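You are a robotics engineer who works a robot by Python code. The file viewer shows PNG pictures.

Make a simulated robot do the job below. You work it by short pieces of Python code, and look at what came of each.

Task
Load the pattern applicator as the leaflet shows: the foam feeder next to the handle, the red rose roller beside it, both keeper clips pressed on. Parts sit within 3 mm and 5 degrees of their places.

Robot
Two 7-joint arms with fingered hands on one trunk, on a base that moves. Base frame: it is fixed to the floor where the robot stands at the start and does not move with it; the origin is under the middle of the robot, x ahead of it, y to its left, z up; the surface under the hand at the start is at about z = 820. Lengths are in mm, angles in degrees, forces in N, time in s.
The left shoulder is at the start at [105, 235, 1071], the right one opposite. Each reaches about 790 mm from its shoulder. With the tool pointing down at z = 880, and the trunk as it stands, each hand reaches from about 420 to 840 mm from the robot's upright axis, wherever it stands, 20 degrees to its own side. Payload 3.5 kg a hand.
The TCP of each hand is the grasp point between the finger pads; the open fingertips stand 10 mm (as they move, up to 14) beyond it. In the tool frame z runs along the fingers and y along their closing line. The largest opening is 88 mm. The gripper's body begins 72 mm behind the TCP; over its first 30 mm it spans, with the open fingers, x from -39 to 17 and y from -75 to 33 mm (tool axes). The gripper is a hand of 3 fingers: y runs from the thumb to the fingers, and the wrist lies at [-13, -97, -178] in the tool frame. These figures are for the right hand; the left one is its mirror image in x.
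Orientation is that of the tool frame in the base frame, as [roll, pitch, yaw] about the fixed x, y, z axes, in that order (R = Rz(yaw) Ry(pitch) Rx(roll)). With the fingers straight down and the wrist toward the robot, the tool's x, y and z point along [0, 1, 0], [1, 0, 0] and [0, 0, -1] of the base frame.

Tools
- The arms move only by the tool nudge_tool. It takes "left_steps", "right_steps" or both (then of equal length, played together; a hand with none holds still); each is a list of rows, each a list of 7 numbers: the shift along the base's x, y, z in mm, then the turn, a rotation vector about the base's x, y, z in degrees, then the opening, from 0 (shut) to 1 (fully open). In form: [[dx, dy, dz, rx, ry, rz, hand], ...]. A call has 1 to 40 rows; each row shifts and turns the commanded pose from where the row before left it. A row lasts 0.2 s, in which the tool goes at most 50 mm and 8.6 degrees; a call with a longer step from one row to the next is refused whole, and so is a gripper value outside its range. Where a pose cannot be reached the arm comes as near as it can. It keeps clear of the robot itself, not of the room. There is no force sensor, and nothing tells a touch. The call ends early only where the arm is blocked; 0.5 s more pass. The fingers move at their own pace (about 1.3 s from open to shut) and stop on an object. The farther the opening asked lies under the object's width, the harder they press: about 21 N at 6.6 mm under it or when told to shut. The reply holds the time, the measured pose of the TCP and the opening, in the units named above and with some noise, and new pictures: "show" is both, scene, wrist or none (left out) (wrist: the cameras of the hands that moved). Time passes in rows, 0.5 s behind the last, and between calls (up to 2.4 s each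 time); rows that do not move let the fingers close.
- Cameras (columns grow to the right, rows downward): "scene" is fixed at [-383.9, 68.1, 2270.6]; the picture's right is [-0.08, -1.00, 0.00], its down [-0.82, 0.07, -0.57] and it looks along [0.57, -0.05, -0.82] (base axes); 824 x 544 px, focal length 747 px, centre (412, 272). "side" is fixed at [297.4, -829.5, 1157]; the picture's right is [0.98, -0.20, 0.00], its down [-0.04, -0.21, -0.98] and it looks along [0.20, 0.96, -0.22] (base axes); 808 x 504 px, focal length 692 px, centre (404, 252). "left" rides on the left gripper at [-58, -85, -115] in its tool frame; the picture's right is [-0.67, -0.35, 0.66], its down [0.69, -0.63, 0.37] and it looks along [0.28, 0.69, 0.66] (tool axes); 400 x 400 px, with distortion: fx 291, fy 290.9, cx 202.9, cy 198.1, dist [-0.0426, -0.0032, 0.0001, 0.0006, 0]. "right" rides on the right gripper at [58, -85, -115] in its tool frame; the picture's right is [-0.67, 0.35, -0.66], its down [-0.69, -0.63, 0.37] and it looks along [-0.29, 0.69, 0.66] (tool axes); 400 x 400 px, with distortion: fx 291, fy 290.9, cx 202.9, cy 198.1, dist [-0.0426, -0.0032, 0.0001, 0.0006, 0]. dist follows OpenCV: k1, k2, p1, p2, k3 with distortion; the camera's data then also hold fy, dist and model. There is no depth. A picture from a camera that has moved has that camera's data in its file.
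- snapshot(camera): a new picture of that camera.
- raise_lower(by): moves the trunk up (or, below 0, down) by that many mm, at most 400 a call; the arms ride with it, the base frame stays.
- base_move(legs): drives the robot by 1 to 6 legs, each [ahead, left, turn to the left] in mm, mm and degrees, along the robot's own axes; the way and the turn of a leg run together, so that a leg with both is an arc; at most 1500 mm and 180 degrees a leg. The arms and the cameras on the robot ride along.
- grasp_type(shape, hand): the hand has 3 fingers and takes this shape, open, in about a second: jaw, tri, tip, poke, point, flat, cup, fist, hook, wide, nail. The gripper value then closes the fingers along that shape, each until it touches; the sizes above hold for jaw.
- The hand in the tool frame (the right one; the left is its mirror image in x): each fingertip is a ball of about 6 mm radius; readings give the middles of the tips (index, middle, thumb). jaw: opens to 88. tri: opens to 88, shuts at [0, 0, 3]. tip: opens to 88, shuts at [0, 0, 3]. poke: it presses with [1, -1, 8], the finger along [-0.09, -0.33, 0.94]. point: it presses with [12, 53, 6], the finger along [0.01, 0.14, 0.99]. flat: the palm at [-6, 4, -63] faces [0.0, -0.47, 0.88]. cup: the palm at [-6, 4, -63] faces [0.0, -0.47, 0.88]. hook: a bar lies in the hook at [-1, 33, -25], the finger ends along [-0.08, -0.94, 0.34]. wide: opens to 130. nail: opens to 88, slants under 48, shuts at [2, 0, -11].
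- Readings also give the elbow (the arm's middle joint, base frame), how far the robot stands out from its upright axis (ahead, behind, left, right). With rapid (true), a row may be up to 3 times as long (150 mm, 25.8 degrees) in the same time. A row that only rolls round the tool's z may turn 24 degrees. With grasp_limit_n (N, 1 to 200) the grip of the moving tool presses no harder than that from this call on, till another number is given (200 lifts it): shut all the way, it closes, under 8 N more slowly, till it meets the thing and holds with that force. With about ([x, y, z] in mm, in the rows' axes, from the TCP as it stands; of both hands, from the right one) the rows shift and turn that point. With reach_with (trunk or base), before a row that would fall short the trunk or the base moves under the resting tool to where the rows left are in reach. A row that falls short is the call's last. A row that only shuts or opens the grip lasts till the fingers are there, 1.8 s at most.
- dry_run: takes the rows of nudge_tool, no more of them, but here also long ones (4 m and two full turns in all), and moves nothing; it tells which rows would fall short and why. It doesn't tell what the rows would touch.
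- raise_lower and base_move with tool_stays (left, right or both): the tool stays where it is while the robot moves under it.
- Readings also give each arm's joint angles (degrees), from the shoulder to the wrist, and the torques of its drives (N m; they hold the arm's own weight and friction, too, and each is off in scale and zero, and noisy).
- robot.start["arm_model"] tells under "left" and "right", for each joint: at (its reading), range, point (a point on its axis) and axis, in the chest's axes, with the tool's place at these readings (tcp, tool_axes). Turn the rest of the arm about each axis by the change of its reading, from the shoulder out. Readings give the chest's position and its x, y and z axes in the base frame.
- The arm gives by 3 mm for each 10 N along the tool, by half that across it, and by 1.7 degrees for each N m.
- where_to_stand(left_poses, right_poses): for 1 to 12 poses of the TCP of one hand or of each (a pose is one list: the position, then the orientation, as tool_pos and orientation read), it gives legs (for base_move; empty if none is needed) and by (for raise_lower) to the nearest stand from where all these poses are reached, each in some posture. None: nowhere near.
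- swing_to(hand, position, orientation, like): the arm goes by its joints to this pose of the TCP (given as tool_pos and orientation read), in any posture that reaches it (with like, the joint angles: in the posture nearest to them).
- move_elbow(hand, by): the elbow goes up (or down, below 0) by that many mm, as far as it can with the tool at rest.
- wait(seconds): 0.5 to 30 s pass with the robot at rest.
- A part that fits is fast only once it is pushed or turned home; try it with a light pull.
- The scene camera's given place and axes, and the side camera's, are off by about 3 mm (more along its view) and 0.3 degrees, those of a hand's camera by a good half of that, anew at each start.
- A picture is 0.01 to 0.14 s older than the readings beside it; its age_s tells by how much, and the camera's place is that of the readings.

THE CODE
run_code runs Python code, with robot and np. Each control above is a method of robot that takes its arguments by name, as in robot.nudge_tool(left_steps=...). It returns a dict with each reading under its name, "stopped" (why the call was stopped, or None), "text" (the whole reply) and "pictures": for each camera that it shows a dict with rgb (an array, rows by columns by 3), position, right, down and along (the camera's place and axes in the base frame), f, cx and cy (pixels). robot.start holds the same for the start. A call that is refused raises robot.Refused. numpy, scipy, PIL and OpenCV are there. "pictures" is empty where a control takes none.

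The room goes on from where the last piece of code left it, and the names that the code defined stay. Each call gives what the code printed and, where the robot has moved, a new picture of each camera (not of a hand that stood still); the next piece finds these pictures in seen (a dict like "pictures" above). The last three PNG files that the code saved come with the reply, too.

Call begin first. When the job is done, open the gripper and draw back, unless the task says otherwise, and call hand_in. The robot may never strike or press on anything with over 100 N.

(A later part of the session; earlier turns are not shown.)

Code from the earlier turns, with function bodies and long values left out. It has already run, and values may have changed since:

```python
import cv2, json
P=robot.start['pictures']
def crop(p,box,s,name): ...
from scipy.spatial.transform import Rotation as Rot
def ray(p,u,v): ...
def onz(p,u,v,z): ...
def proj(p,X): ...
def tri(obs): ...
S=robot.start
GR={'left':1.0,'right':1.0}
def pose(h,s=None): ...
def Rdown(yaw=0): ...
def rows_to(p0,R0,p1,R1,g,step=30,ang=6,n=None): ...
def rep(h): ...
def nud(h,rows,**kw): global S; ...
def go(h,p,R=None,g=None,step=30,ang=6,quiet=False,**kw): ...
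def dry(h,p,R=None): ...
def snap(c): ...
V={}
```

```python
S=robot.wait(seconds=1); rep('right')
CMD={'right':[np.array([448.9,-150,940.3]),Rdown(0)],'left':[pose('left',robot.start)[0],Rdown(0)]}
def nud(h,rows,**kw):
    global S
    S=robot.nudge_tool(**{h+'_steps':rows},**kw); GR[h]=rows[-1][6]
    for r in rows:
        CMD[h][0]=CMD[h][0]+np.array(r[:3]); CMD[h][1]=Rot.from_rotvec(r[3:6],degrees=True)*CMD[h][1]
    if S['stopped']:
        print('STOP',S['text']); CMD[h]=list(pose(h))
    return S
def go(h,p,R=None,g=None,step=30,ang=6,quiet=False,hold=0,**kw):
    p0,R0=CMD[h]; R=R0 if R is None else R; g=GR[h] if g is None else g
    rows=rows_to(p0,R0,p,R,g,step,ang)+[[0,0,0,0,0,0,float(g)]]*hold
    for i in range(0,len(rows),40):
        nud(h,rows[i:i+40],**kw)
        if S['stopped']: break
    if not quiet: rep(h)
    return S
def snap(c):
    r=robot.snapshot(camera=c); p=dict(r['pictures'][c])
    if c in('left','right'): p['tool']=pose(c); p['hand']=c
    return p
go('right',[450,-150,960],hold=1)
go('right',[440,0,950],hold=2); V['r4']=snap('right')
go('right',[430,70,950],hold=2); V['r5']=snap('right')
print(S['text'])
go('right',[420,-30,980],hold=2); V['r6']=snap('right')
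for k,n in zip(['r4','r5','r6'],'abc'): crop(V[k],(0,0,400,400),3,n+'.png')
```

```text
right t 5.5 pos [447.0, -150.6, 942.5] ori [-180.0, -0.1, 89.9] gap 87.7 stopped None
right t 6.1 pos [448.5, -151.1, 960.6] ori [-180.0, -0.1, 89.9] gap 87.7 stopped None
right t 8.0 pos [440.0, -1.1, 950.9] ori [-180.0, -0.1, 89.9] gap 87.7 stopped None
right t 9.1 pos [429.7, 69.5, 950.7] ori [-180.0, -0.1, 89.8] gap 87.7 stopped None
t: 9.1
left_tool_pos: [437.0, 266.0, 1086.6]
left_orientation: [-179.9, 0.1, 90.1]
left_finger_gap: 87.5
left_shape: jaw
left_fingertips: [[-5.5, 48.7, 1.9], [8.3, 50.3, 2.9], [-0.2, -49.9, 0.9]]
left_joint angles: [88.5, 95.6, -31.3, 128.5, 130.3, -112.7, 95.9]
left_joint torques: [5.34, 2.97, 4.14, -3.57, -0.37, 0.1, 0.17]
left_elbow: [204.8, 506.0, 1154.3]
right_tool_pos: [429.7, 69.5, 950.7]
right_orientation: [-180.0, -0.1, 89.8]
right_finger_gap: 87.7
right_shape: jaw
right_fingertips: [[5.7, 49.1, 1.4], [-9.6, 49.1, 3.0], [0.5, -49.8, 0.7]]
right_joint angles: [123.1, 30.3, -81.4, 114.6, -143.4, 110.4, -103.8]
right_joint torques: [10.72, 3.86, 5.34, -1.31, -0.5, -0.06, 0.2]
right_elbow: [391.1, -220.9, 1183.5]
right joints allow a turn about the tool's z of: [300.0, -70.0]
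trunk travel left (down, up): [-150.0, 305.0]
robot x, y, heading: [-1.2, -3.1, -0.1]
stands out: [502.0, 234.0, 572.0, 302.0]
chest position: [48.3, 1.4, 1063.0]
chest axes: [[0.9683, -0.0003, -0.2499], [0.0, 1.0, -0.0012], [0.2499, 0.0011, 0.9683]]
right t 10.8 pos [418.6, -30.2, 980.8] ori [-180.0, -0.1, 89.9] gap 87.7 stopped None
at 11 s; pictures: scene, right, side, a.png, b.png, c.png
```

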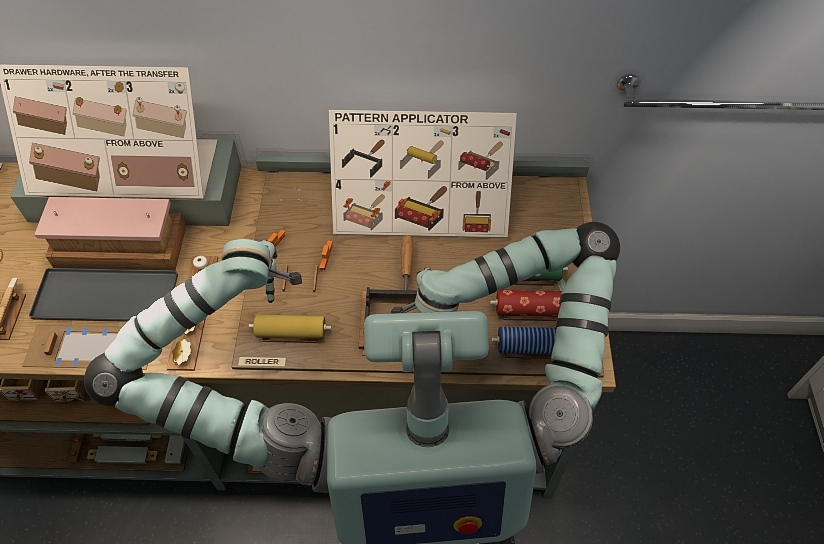

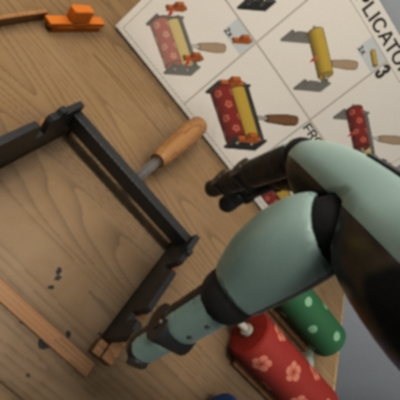

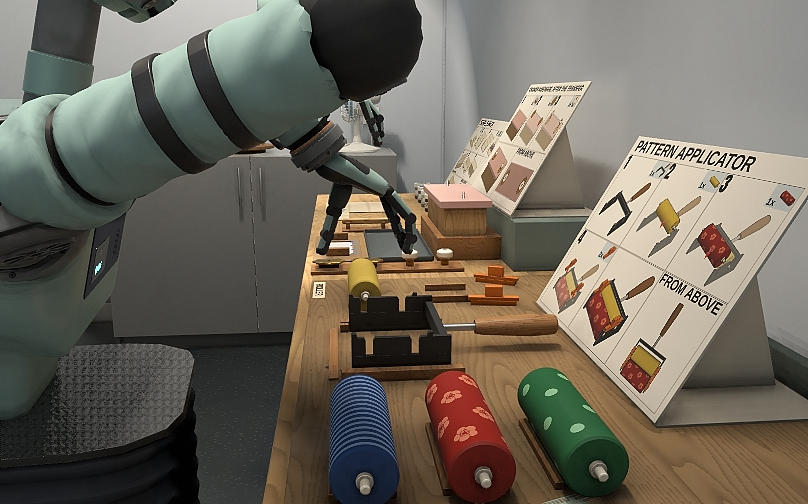

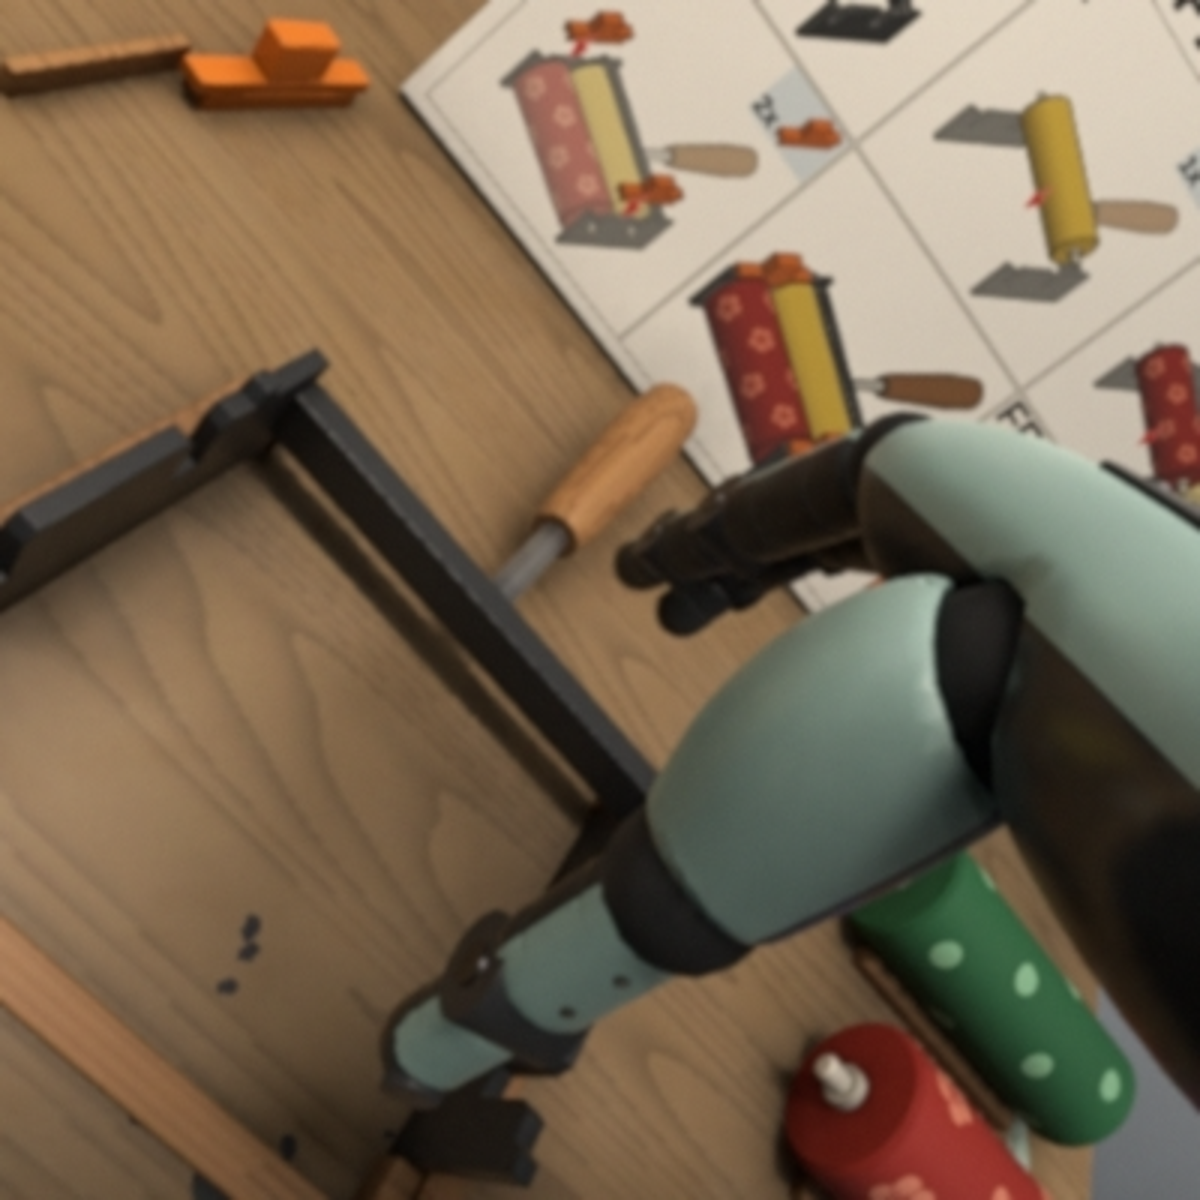

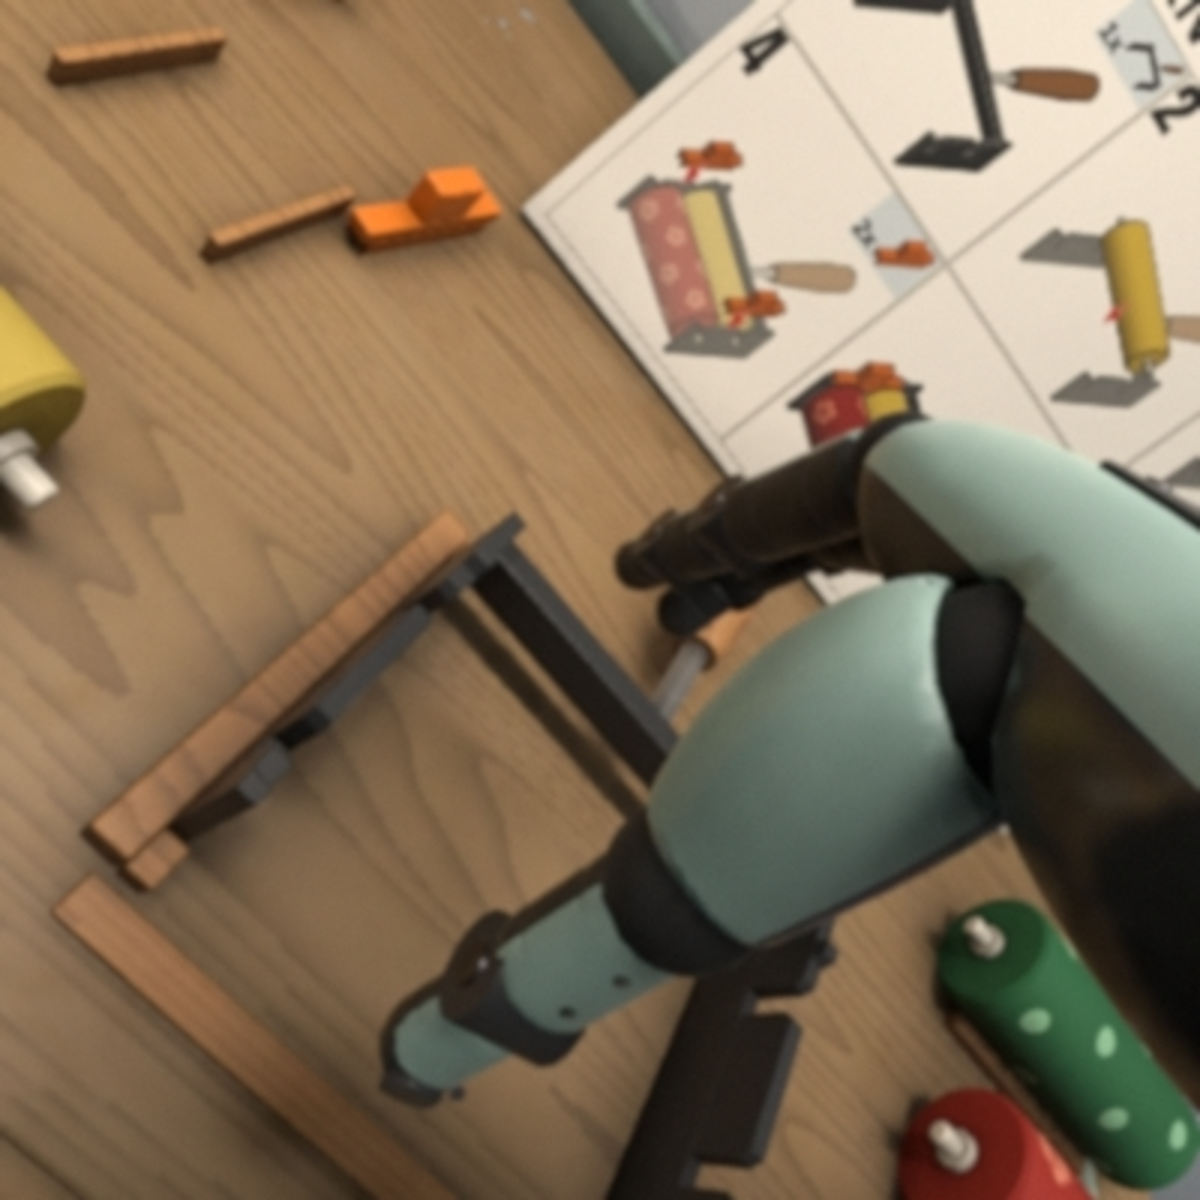

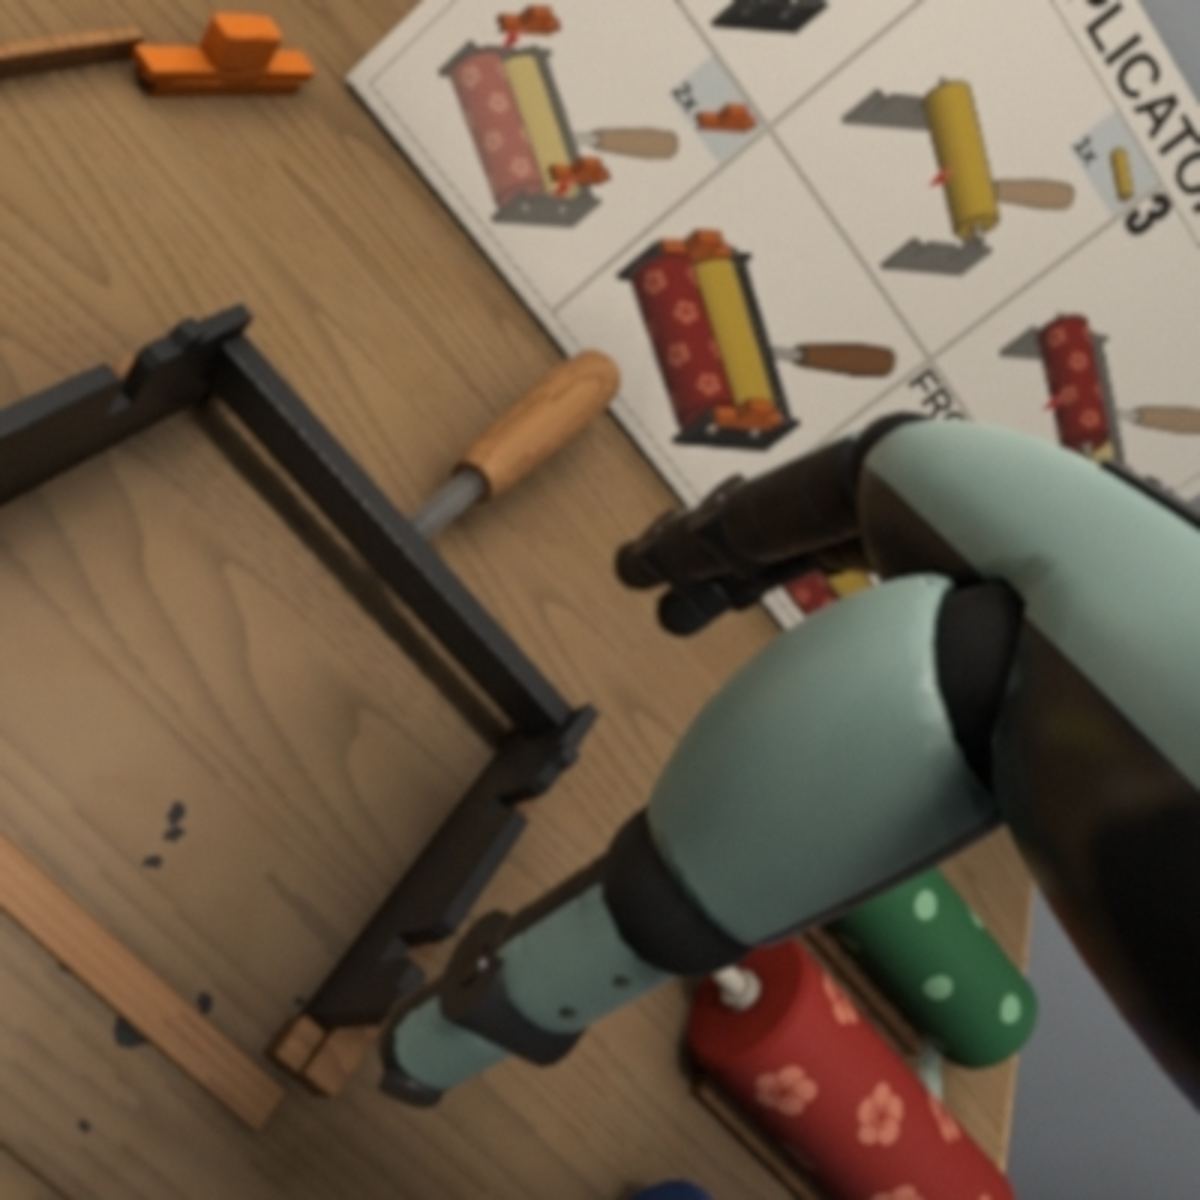

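```python
go('right',[480,-10,960],Rdown(45),hold=2); V['r7']=snap('right')
go('right',[490,40,960],Rdown(85),hold=2); V['r8']=snap('right')
print(S['right_joint angles'],S['right_elbow'])
go('right',[460,-270,960],Rdown(0),hold=2); V['r9']=snap('right')
for k,n in zip(['r7','r8','r9'],'abc'): crop(V[k],(0,0,400,400),3,n+'.png')
```

```text
right t 12.9 pos [479.4, -10.0, 960.6] ori [179.7, -0.2, 135.3] gap 87.7 stopped None
right t 14.8 pos [483.8, 13.0, 961.6] ori [-180.0, -0.2, 153.8] gap 87.7 stopped None
[124.6, 54.9, -96.9, 111.3, -91.4, 43.7, -172.0] [352.9, -342.3, 1213.8]
right t 19.0 pos [452.8, -298.6, 961.1] ori [179.7, -0.1, 68.8] gap 87.7 stopped None
at 19 s; pictures: scene, right, side, a.png, b.png, c.png
```

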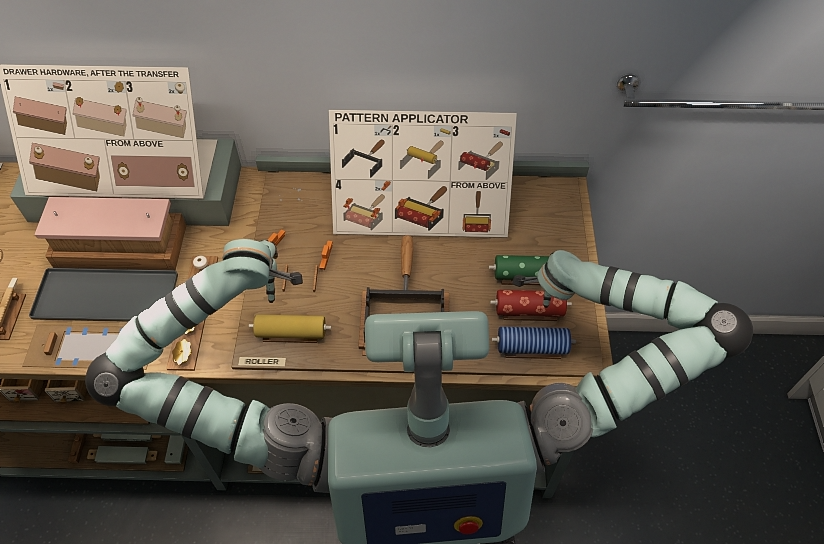

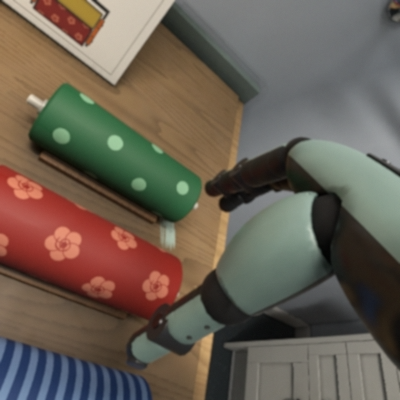

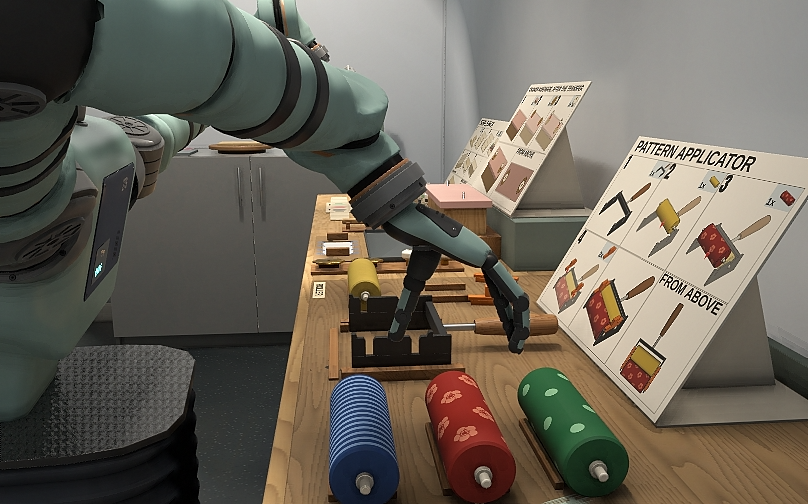

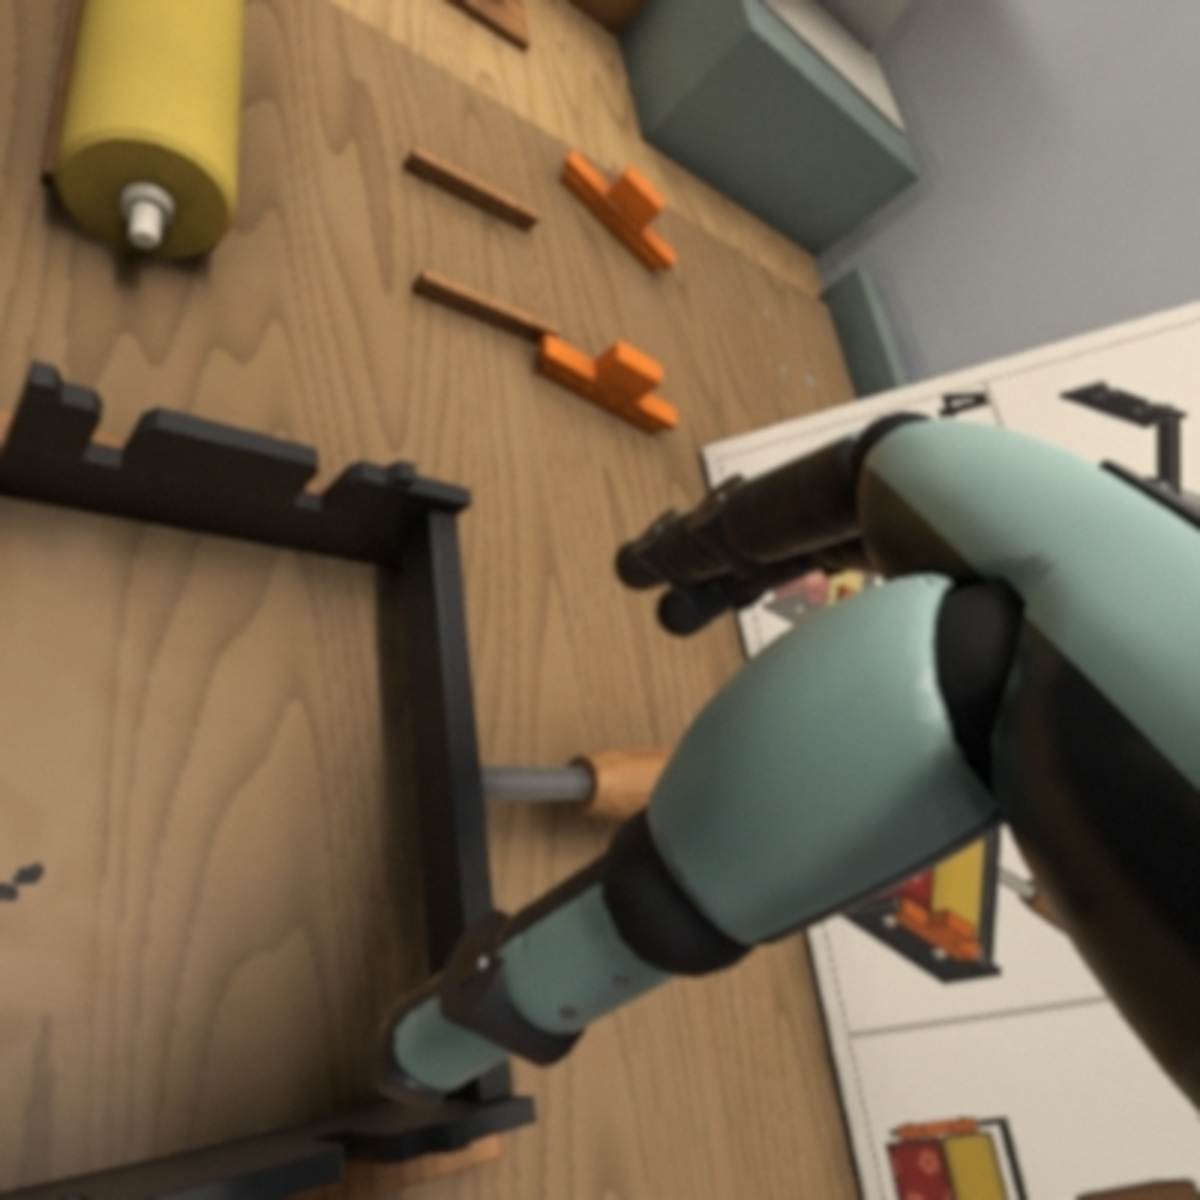

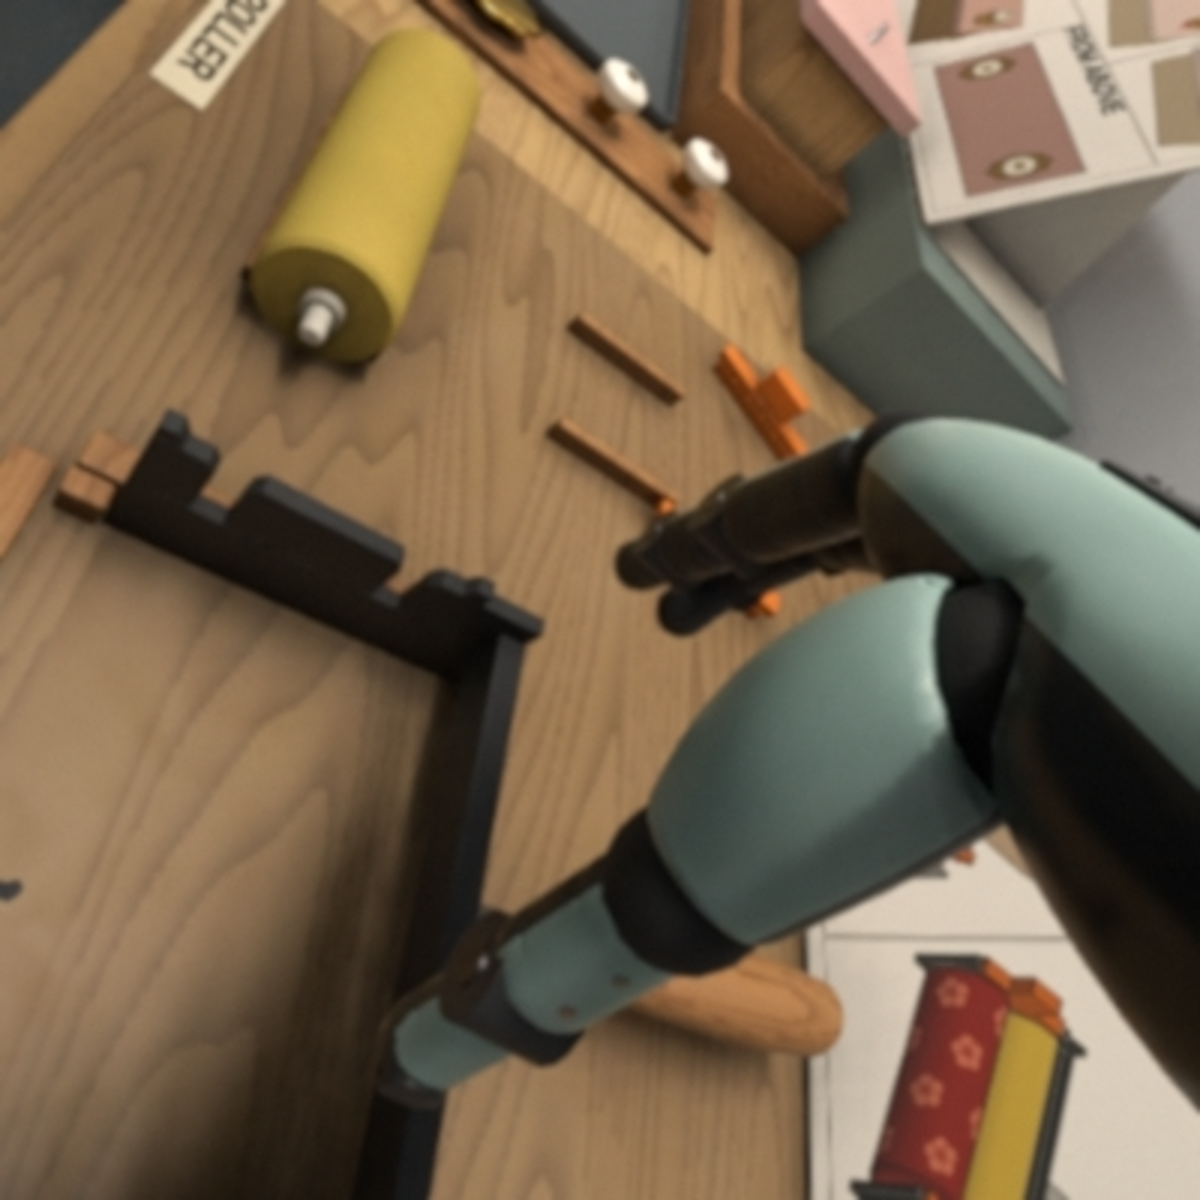

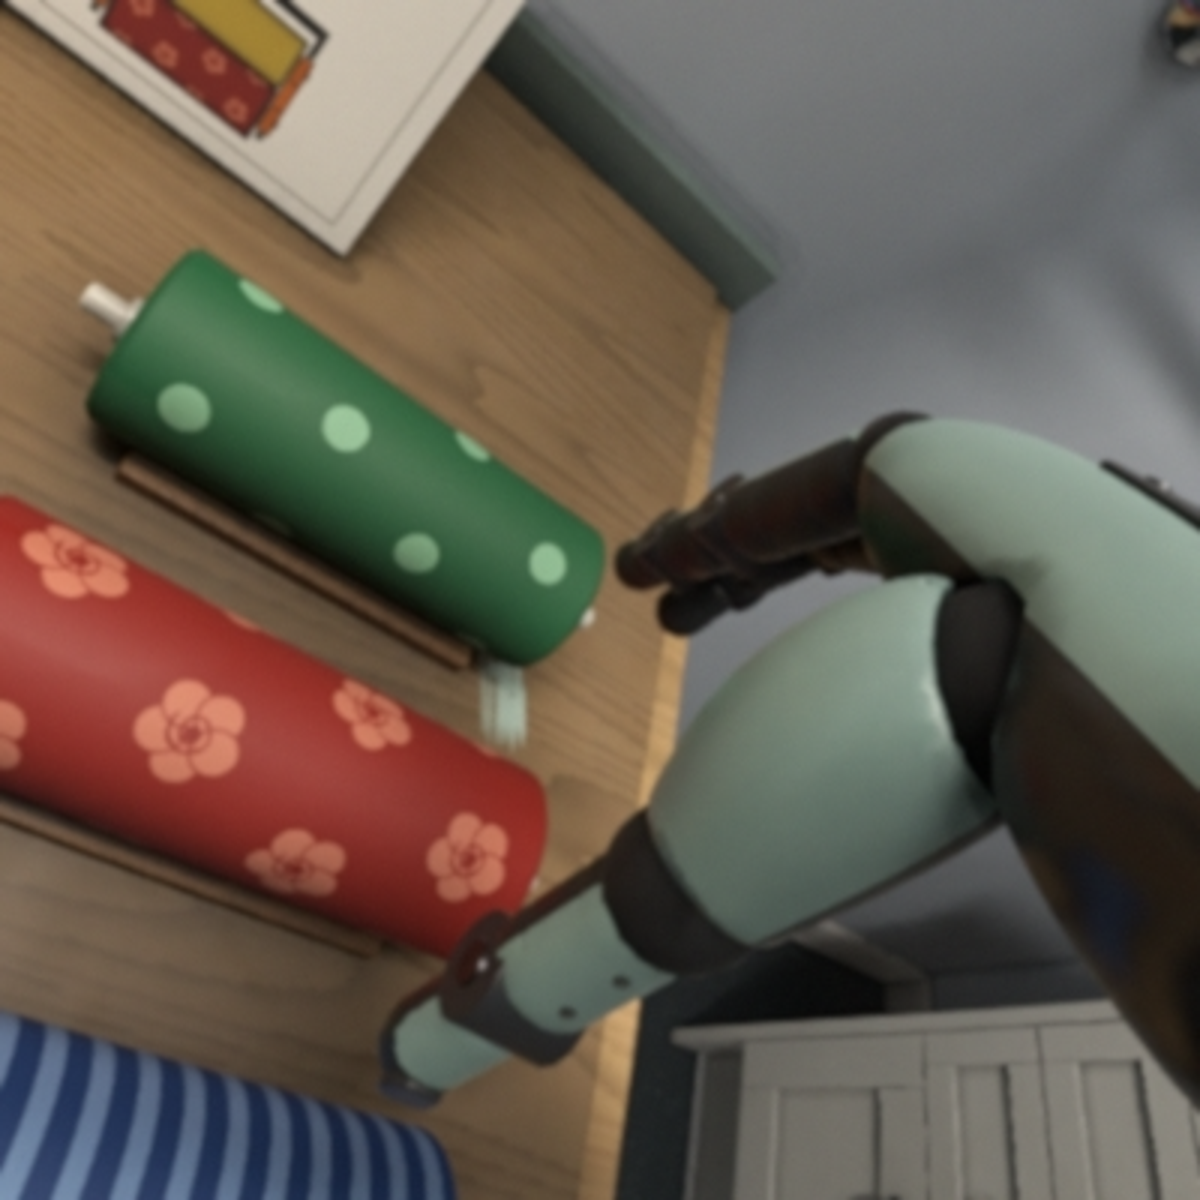

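```python
def nud(h,rows,**kw):
    global S
    S=robot.nudge_tool(**{h+'_steps':rows},**kw); GR[h]=rows[-1][6]
    for r in rows:
        CMD[h][0]=CMD[h][0]+np.array(r[:3]); CMD[h][1]=Rot.from_rotvec(r[3:6],degrees=True)*CMD[h][1]
    p,R=pose(h)
    extra=[l for l in S['text'].split('\n') if not l.startswith(('t:','left_','right_','trunk travel','robot x','stands out','chest ','left joints allow','right joints allow'))]
    if extra: print('NOTE',extra)
    if S['stopped'] or 'short' in S['text'] or np.linalg.norm(p-CMD[h][0])>15 or (R*CMD[h][1].inv()).magnitude()>np.radians(5):
        print('RESYNC',S['stopped'],CMD[h][0],p); CMD[h]=[p,R]; S['short']=True
    return S
def go(h,p,R=None,g=None,step=30,ang=6,quiet=False,hold=0,**kw):
    p0,R0=CMD[h]; R=R0 if R is None else R; g=GR[h] if g is None else g
    rows=rows_to(p0,R0,p,R,g,step,ang)+[[0,0,0,0,0,0,float(g)]]*hold
    for i in range(0,len(rows),40):
        nud(h,rows[i:i+40],**kw)
        if S.get('short'): rep(h); raise RuntimeError('short')
    if not quiet: rep(h)
    return S
CMD['right']=list(pose('right'))
go('right',[455,-235,960],Rdown(0),hold=2); V['r10']=snap('right')
go('right',[430,-300,1080],Rdown(0))
go('left',[450,250,960],Rdown(0),hold=2); V['l1']=snap('left')
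print(S['text'])
go('left',[440,80,960],Rdown(0),hold=2); V['l2']=snap('left')
go('left',[440,-20,960],Rdown(0),hold=2); V['l3']=snap('left')
for k,n in zip(['l1','l2','l3'],'abc'): crop(V[k],(0,0,400,400),3,n+'.png')
```

```text
right t 20.3 pos [455.4, -233.9, 959.4] ori [-180.0, 0.2, 89.8] gap 87.7 stopped None
right t 21.8 pos [430.3, -299.1, 1079.5] ori [-180.0, 0.1, 89.8] gap 87.7 stopped None
left t 24.0 pos [449.7, 246.8, 962.5] ori [-179.9, 0.1, 90.1] gap 87.5 stopped None
t: 24.0
left_tool_pos: [449.7, 246.8, 962.5]
left_orientation: [-179.9, 0.1, 90.1]
left_finger_gap: 87.5
left_shape: jaw
left_fingertips: [[-5.5, 48.7, 1.9], [8.3, 50.3, 2.9], [-0.2, -49.9, 0.9]]
left_joint angles: [68.0, 91.0, -35.2, 139.1, 101.3, -97.2, 98.9]
left_joint torques: [6.43, 4.43, 4.42, -2.1, -0.29, 0.03, 0.18]
left_elbow: [220.7, 514.1, 1109.2]
right_tool_pos: [430.2, -298.9, 1079.7]
right_orientation: [-180.0, 0.2, 89.7]
right_finger_gap: 87.7
right_shape: jaw
right_fingertips: [[5.7, 49.1, 1.4], [-9.6, 49.1, 3.0], [0.5, -49.8, 0.7]]
right_joint angles: [150.5, 108.6, -104.8, 131.0, -114.5, 93.9, -156.0]
right_joint torques: [4.5, -5.48, 4.35, -2.46, -0.34, -0.2, 0.17]
right_elbow: [139.4, -513.9, 1185.3]
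left joints allow a turn about the tool's z of: [110.0, -40.0]
trunk travel left (down, up): [-150.0, 305.0]
robot x, y, heading: [-1.2, -3.1, -0.1]
stands out: [514.0, 234.0, 575.0, 586.0]
chest position: [46.3, -0.6, 1067.1]
chest axes: [[0.9696, 0.0, -0.2445], [0.0, 1.0, 0.0001], [0.2445, -0.0001, 0.9696]]
left t 25.9 pos [439.9, 78.0, 961.7] ori [-179.9, 0.0, 90.1] gap 87.5 stopped None
left t 27.3 pos [439.1, -21.6, 962.8] ori [-179.9, 0.0, 90.1] gap 87.5 stopped None
at 27 s; pictures: scene, right, left, side, a.png, b.png, c.png
```

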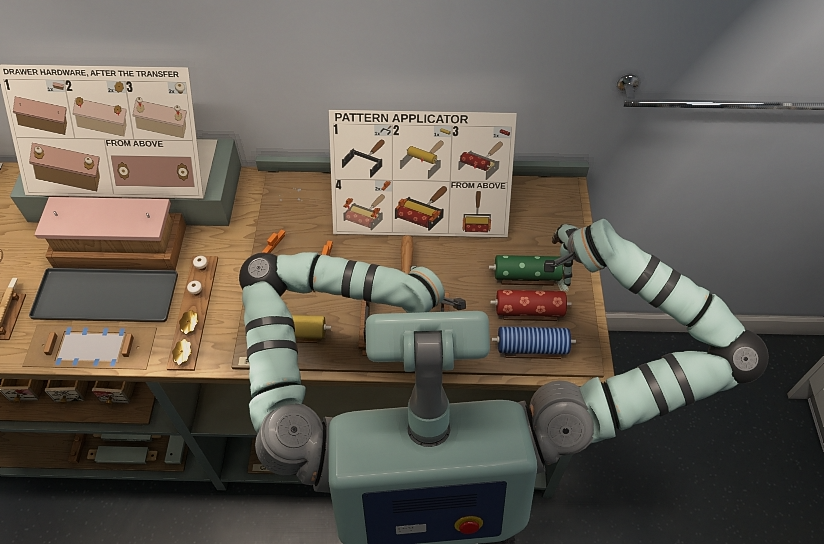

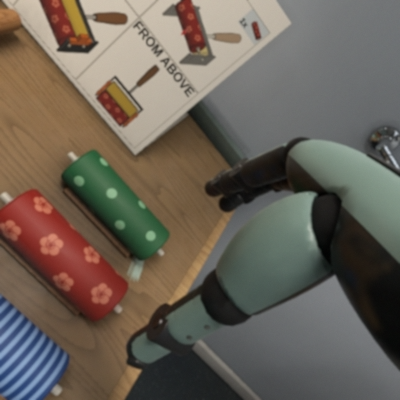

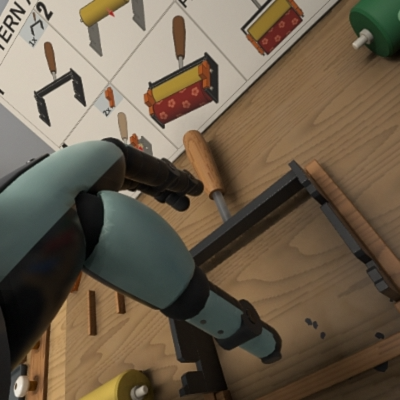

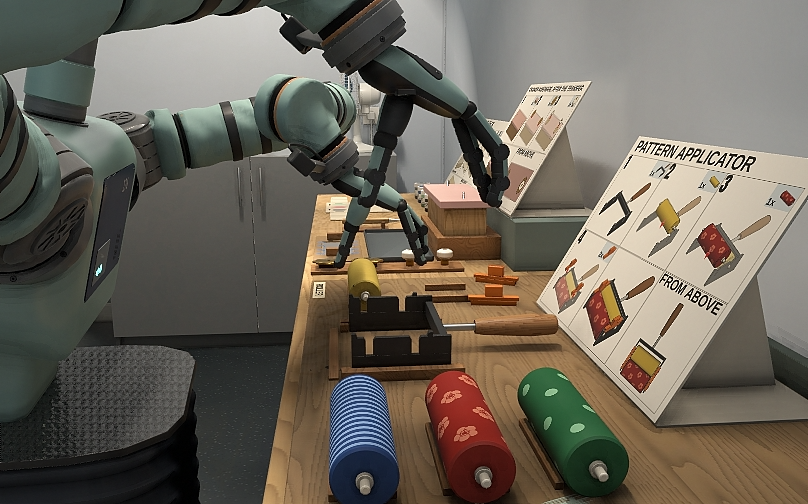

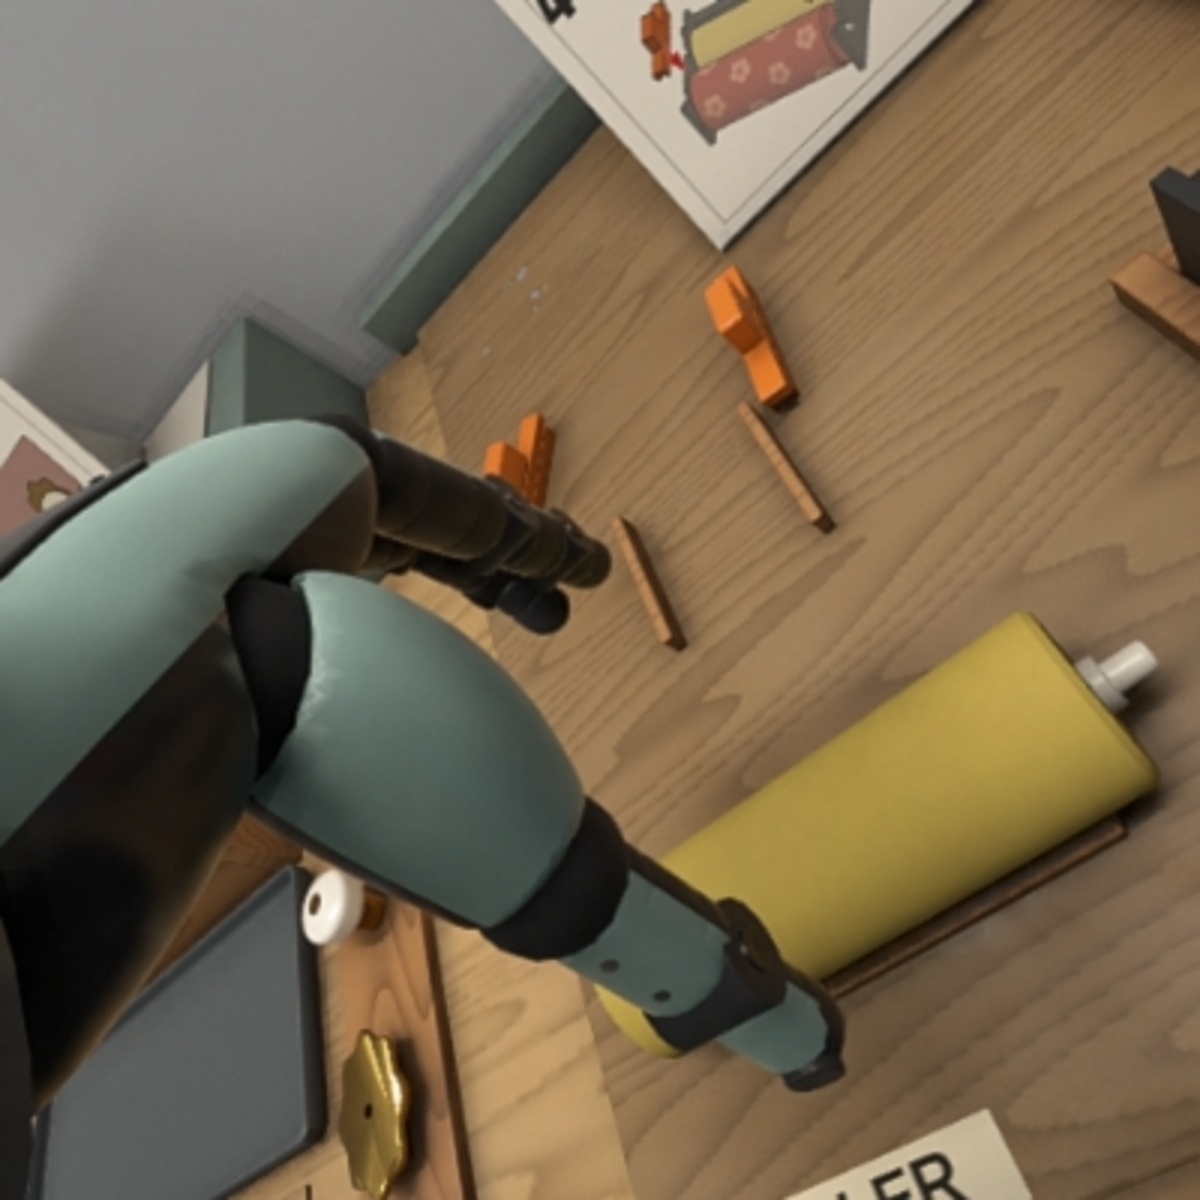

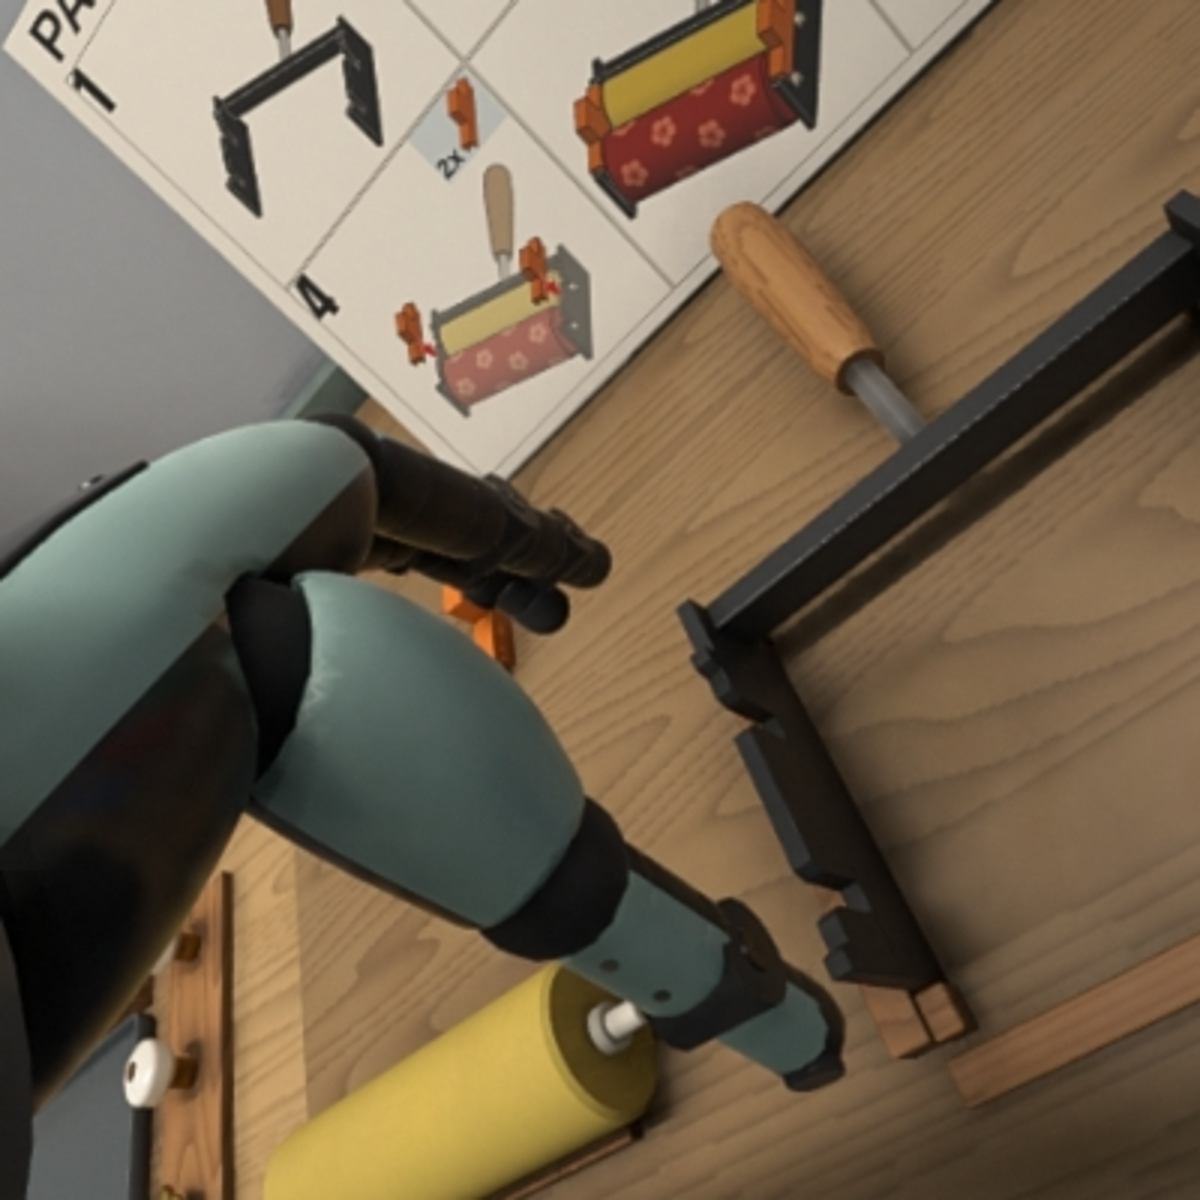

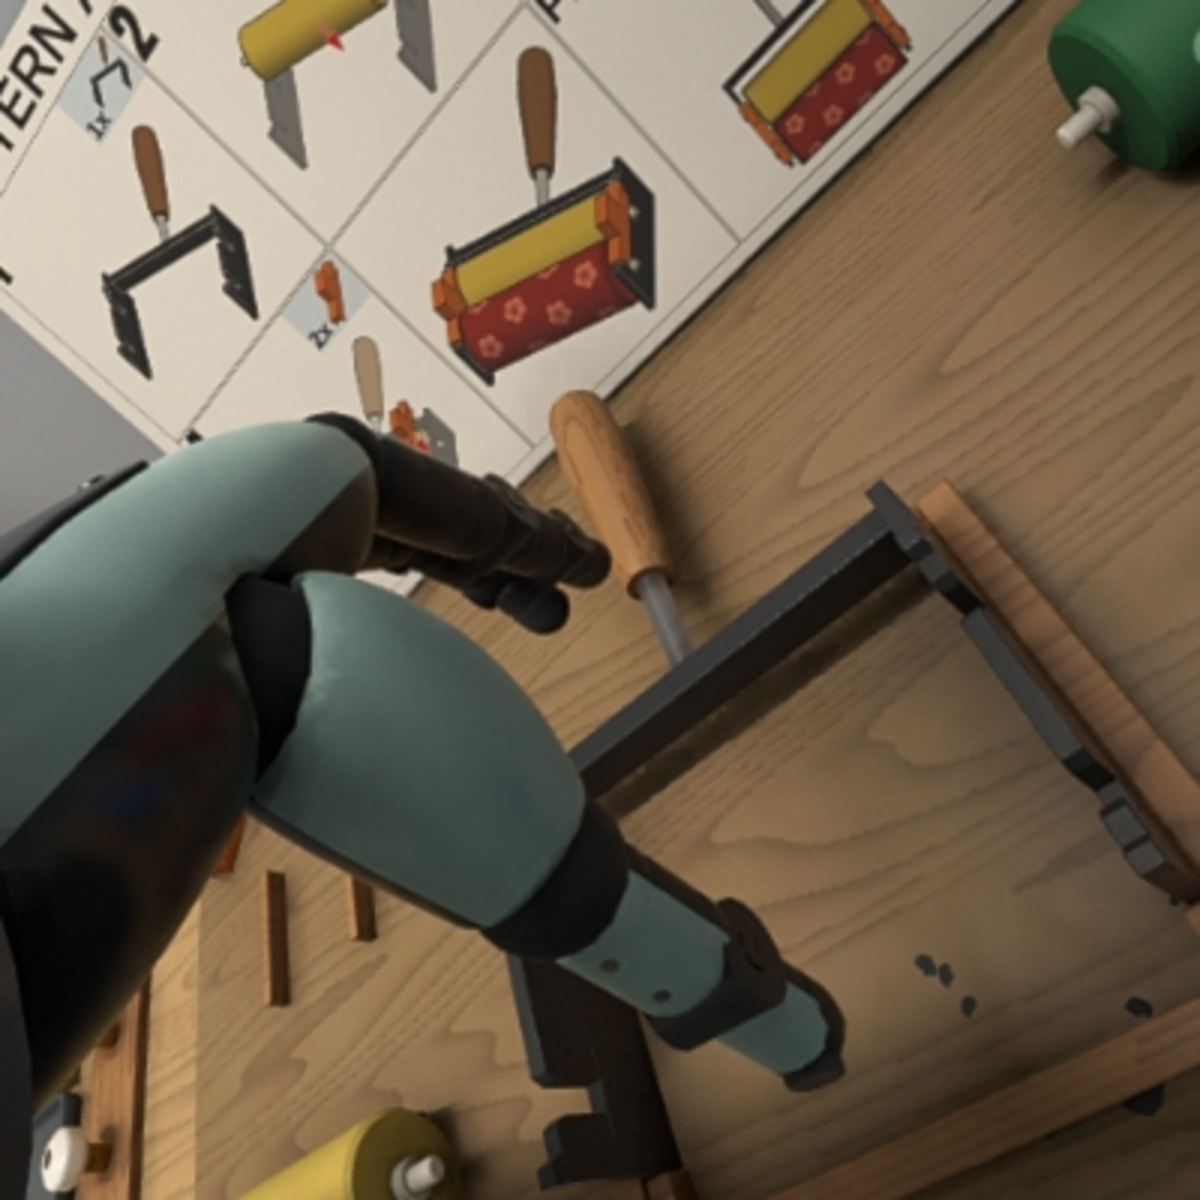

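```python
print(dry('left',[470,30,960],Rdown(-45)))
go('left',[470,30,960],Rdown(-45),hold=2); V['l4']=snap('left')
print(dry('left',[480,60,960],Rdown(-85)))
go('left',[480,60,960],Rdown(-85),hold=2); V['l5']=snap('left')
print(S['left_joint angles'],S['left_elbow'])
go('left',[480,200,960],Rdown(-85),hold=2); V['l6']=snap('left')
print(S['left_joint angles'],S['left_elbow'])
for k,n in zip(['l4','l5','l6'],'abc'): crop(V[k],(0,0,400,400),3,n+'.png')
```

```text
every row is in reach
left fingertips at the last pose, as now bent (base frame): [[501.0, -8.0, 957.0], [511.0, 1.0, 956.0], [434.0, 65.0, 958.0]]
left t 29.3 pos [469.4, 26.7, 962.1] ori [-179.9, 0.3, 45.1] gap 87.5 stopped None
every row is in reach
left fingertips at the last pose, as now bent (base frame): [[480.0, 12.0, 957.0], [494.0, 12.0, 957.0], [476.0, 111.0, 958.0]]
left t 31.2 pos [479.5, 57.5, 962.3] ori [179.9, 0.1, 5.0] gap 87.5 stopped None
[72.7, 41.9, -26.9, 107.9, 124.1, -110.0, 21.4] [365.2, 363.8, 976.5]
left t 33.0 pos [480.2, 198.4, 962.3] ori [-179.9, 0.2, 5.0] gap 87.5 stopped None
[59.5, 58.9, -13.6, 107.9, 139.3, -115.1, 8.2] [300.0, 450.9, 981.9]
at 33 s; pictures: scene, left, side, a.png, b.png, c.png
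```

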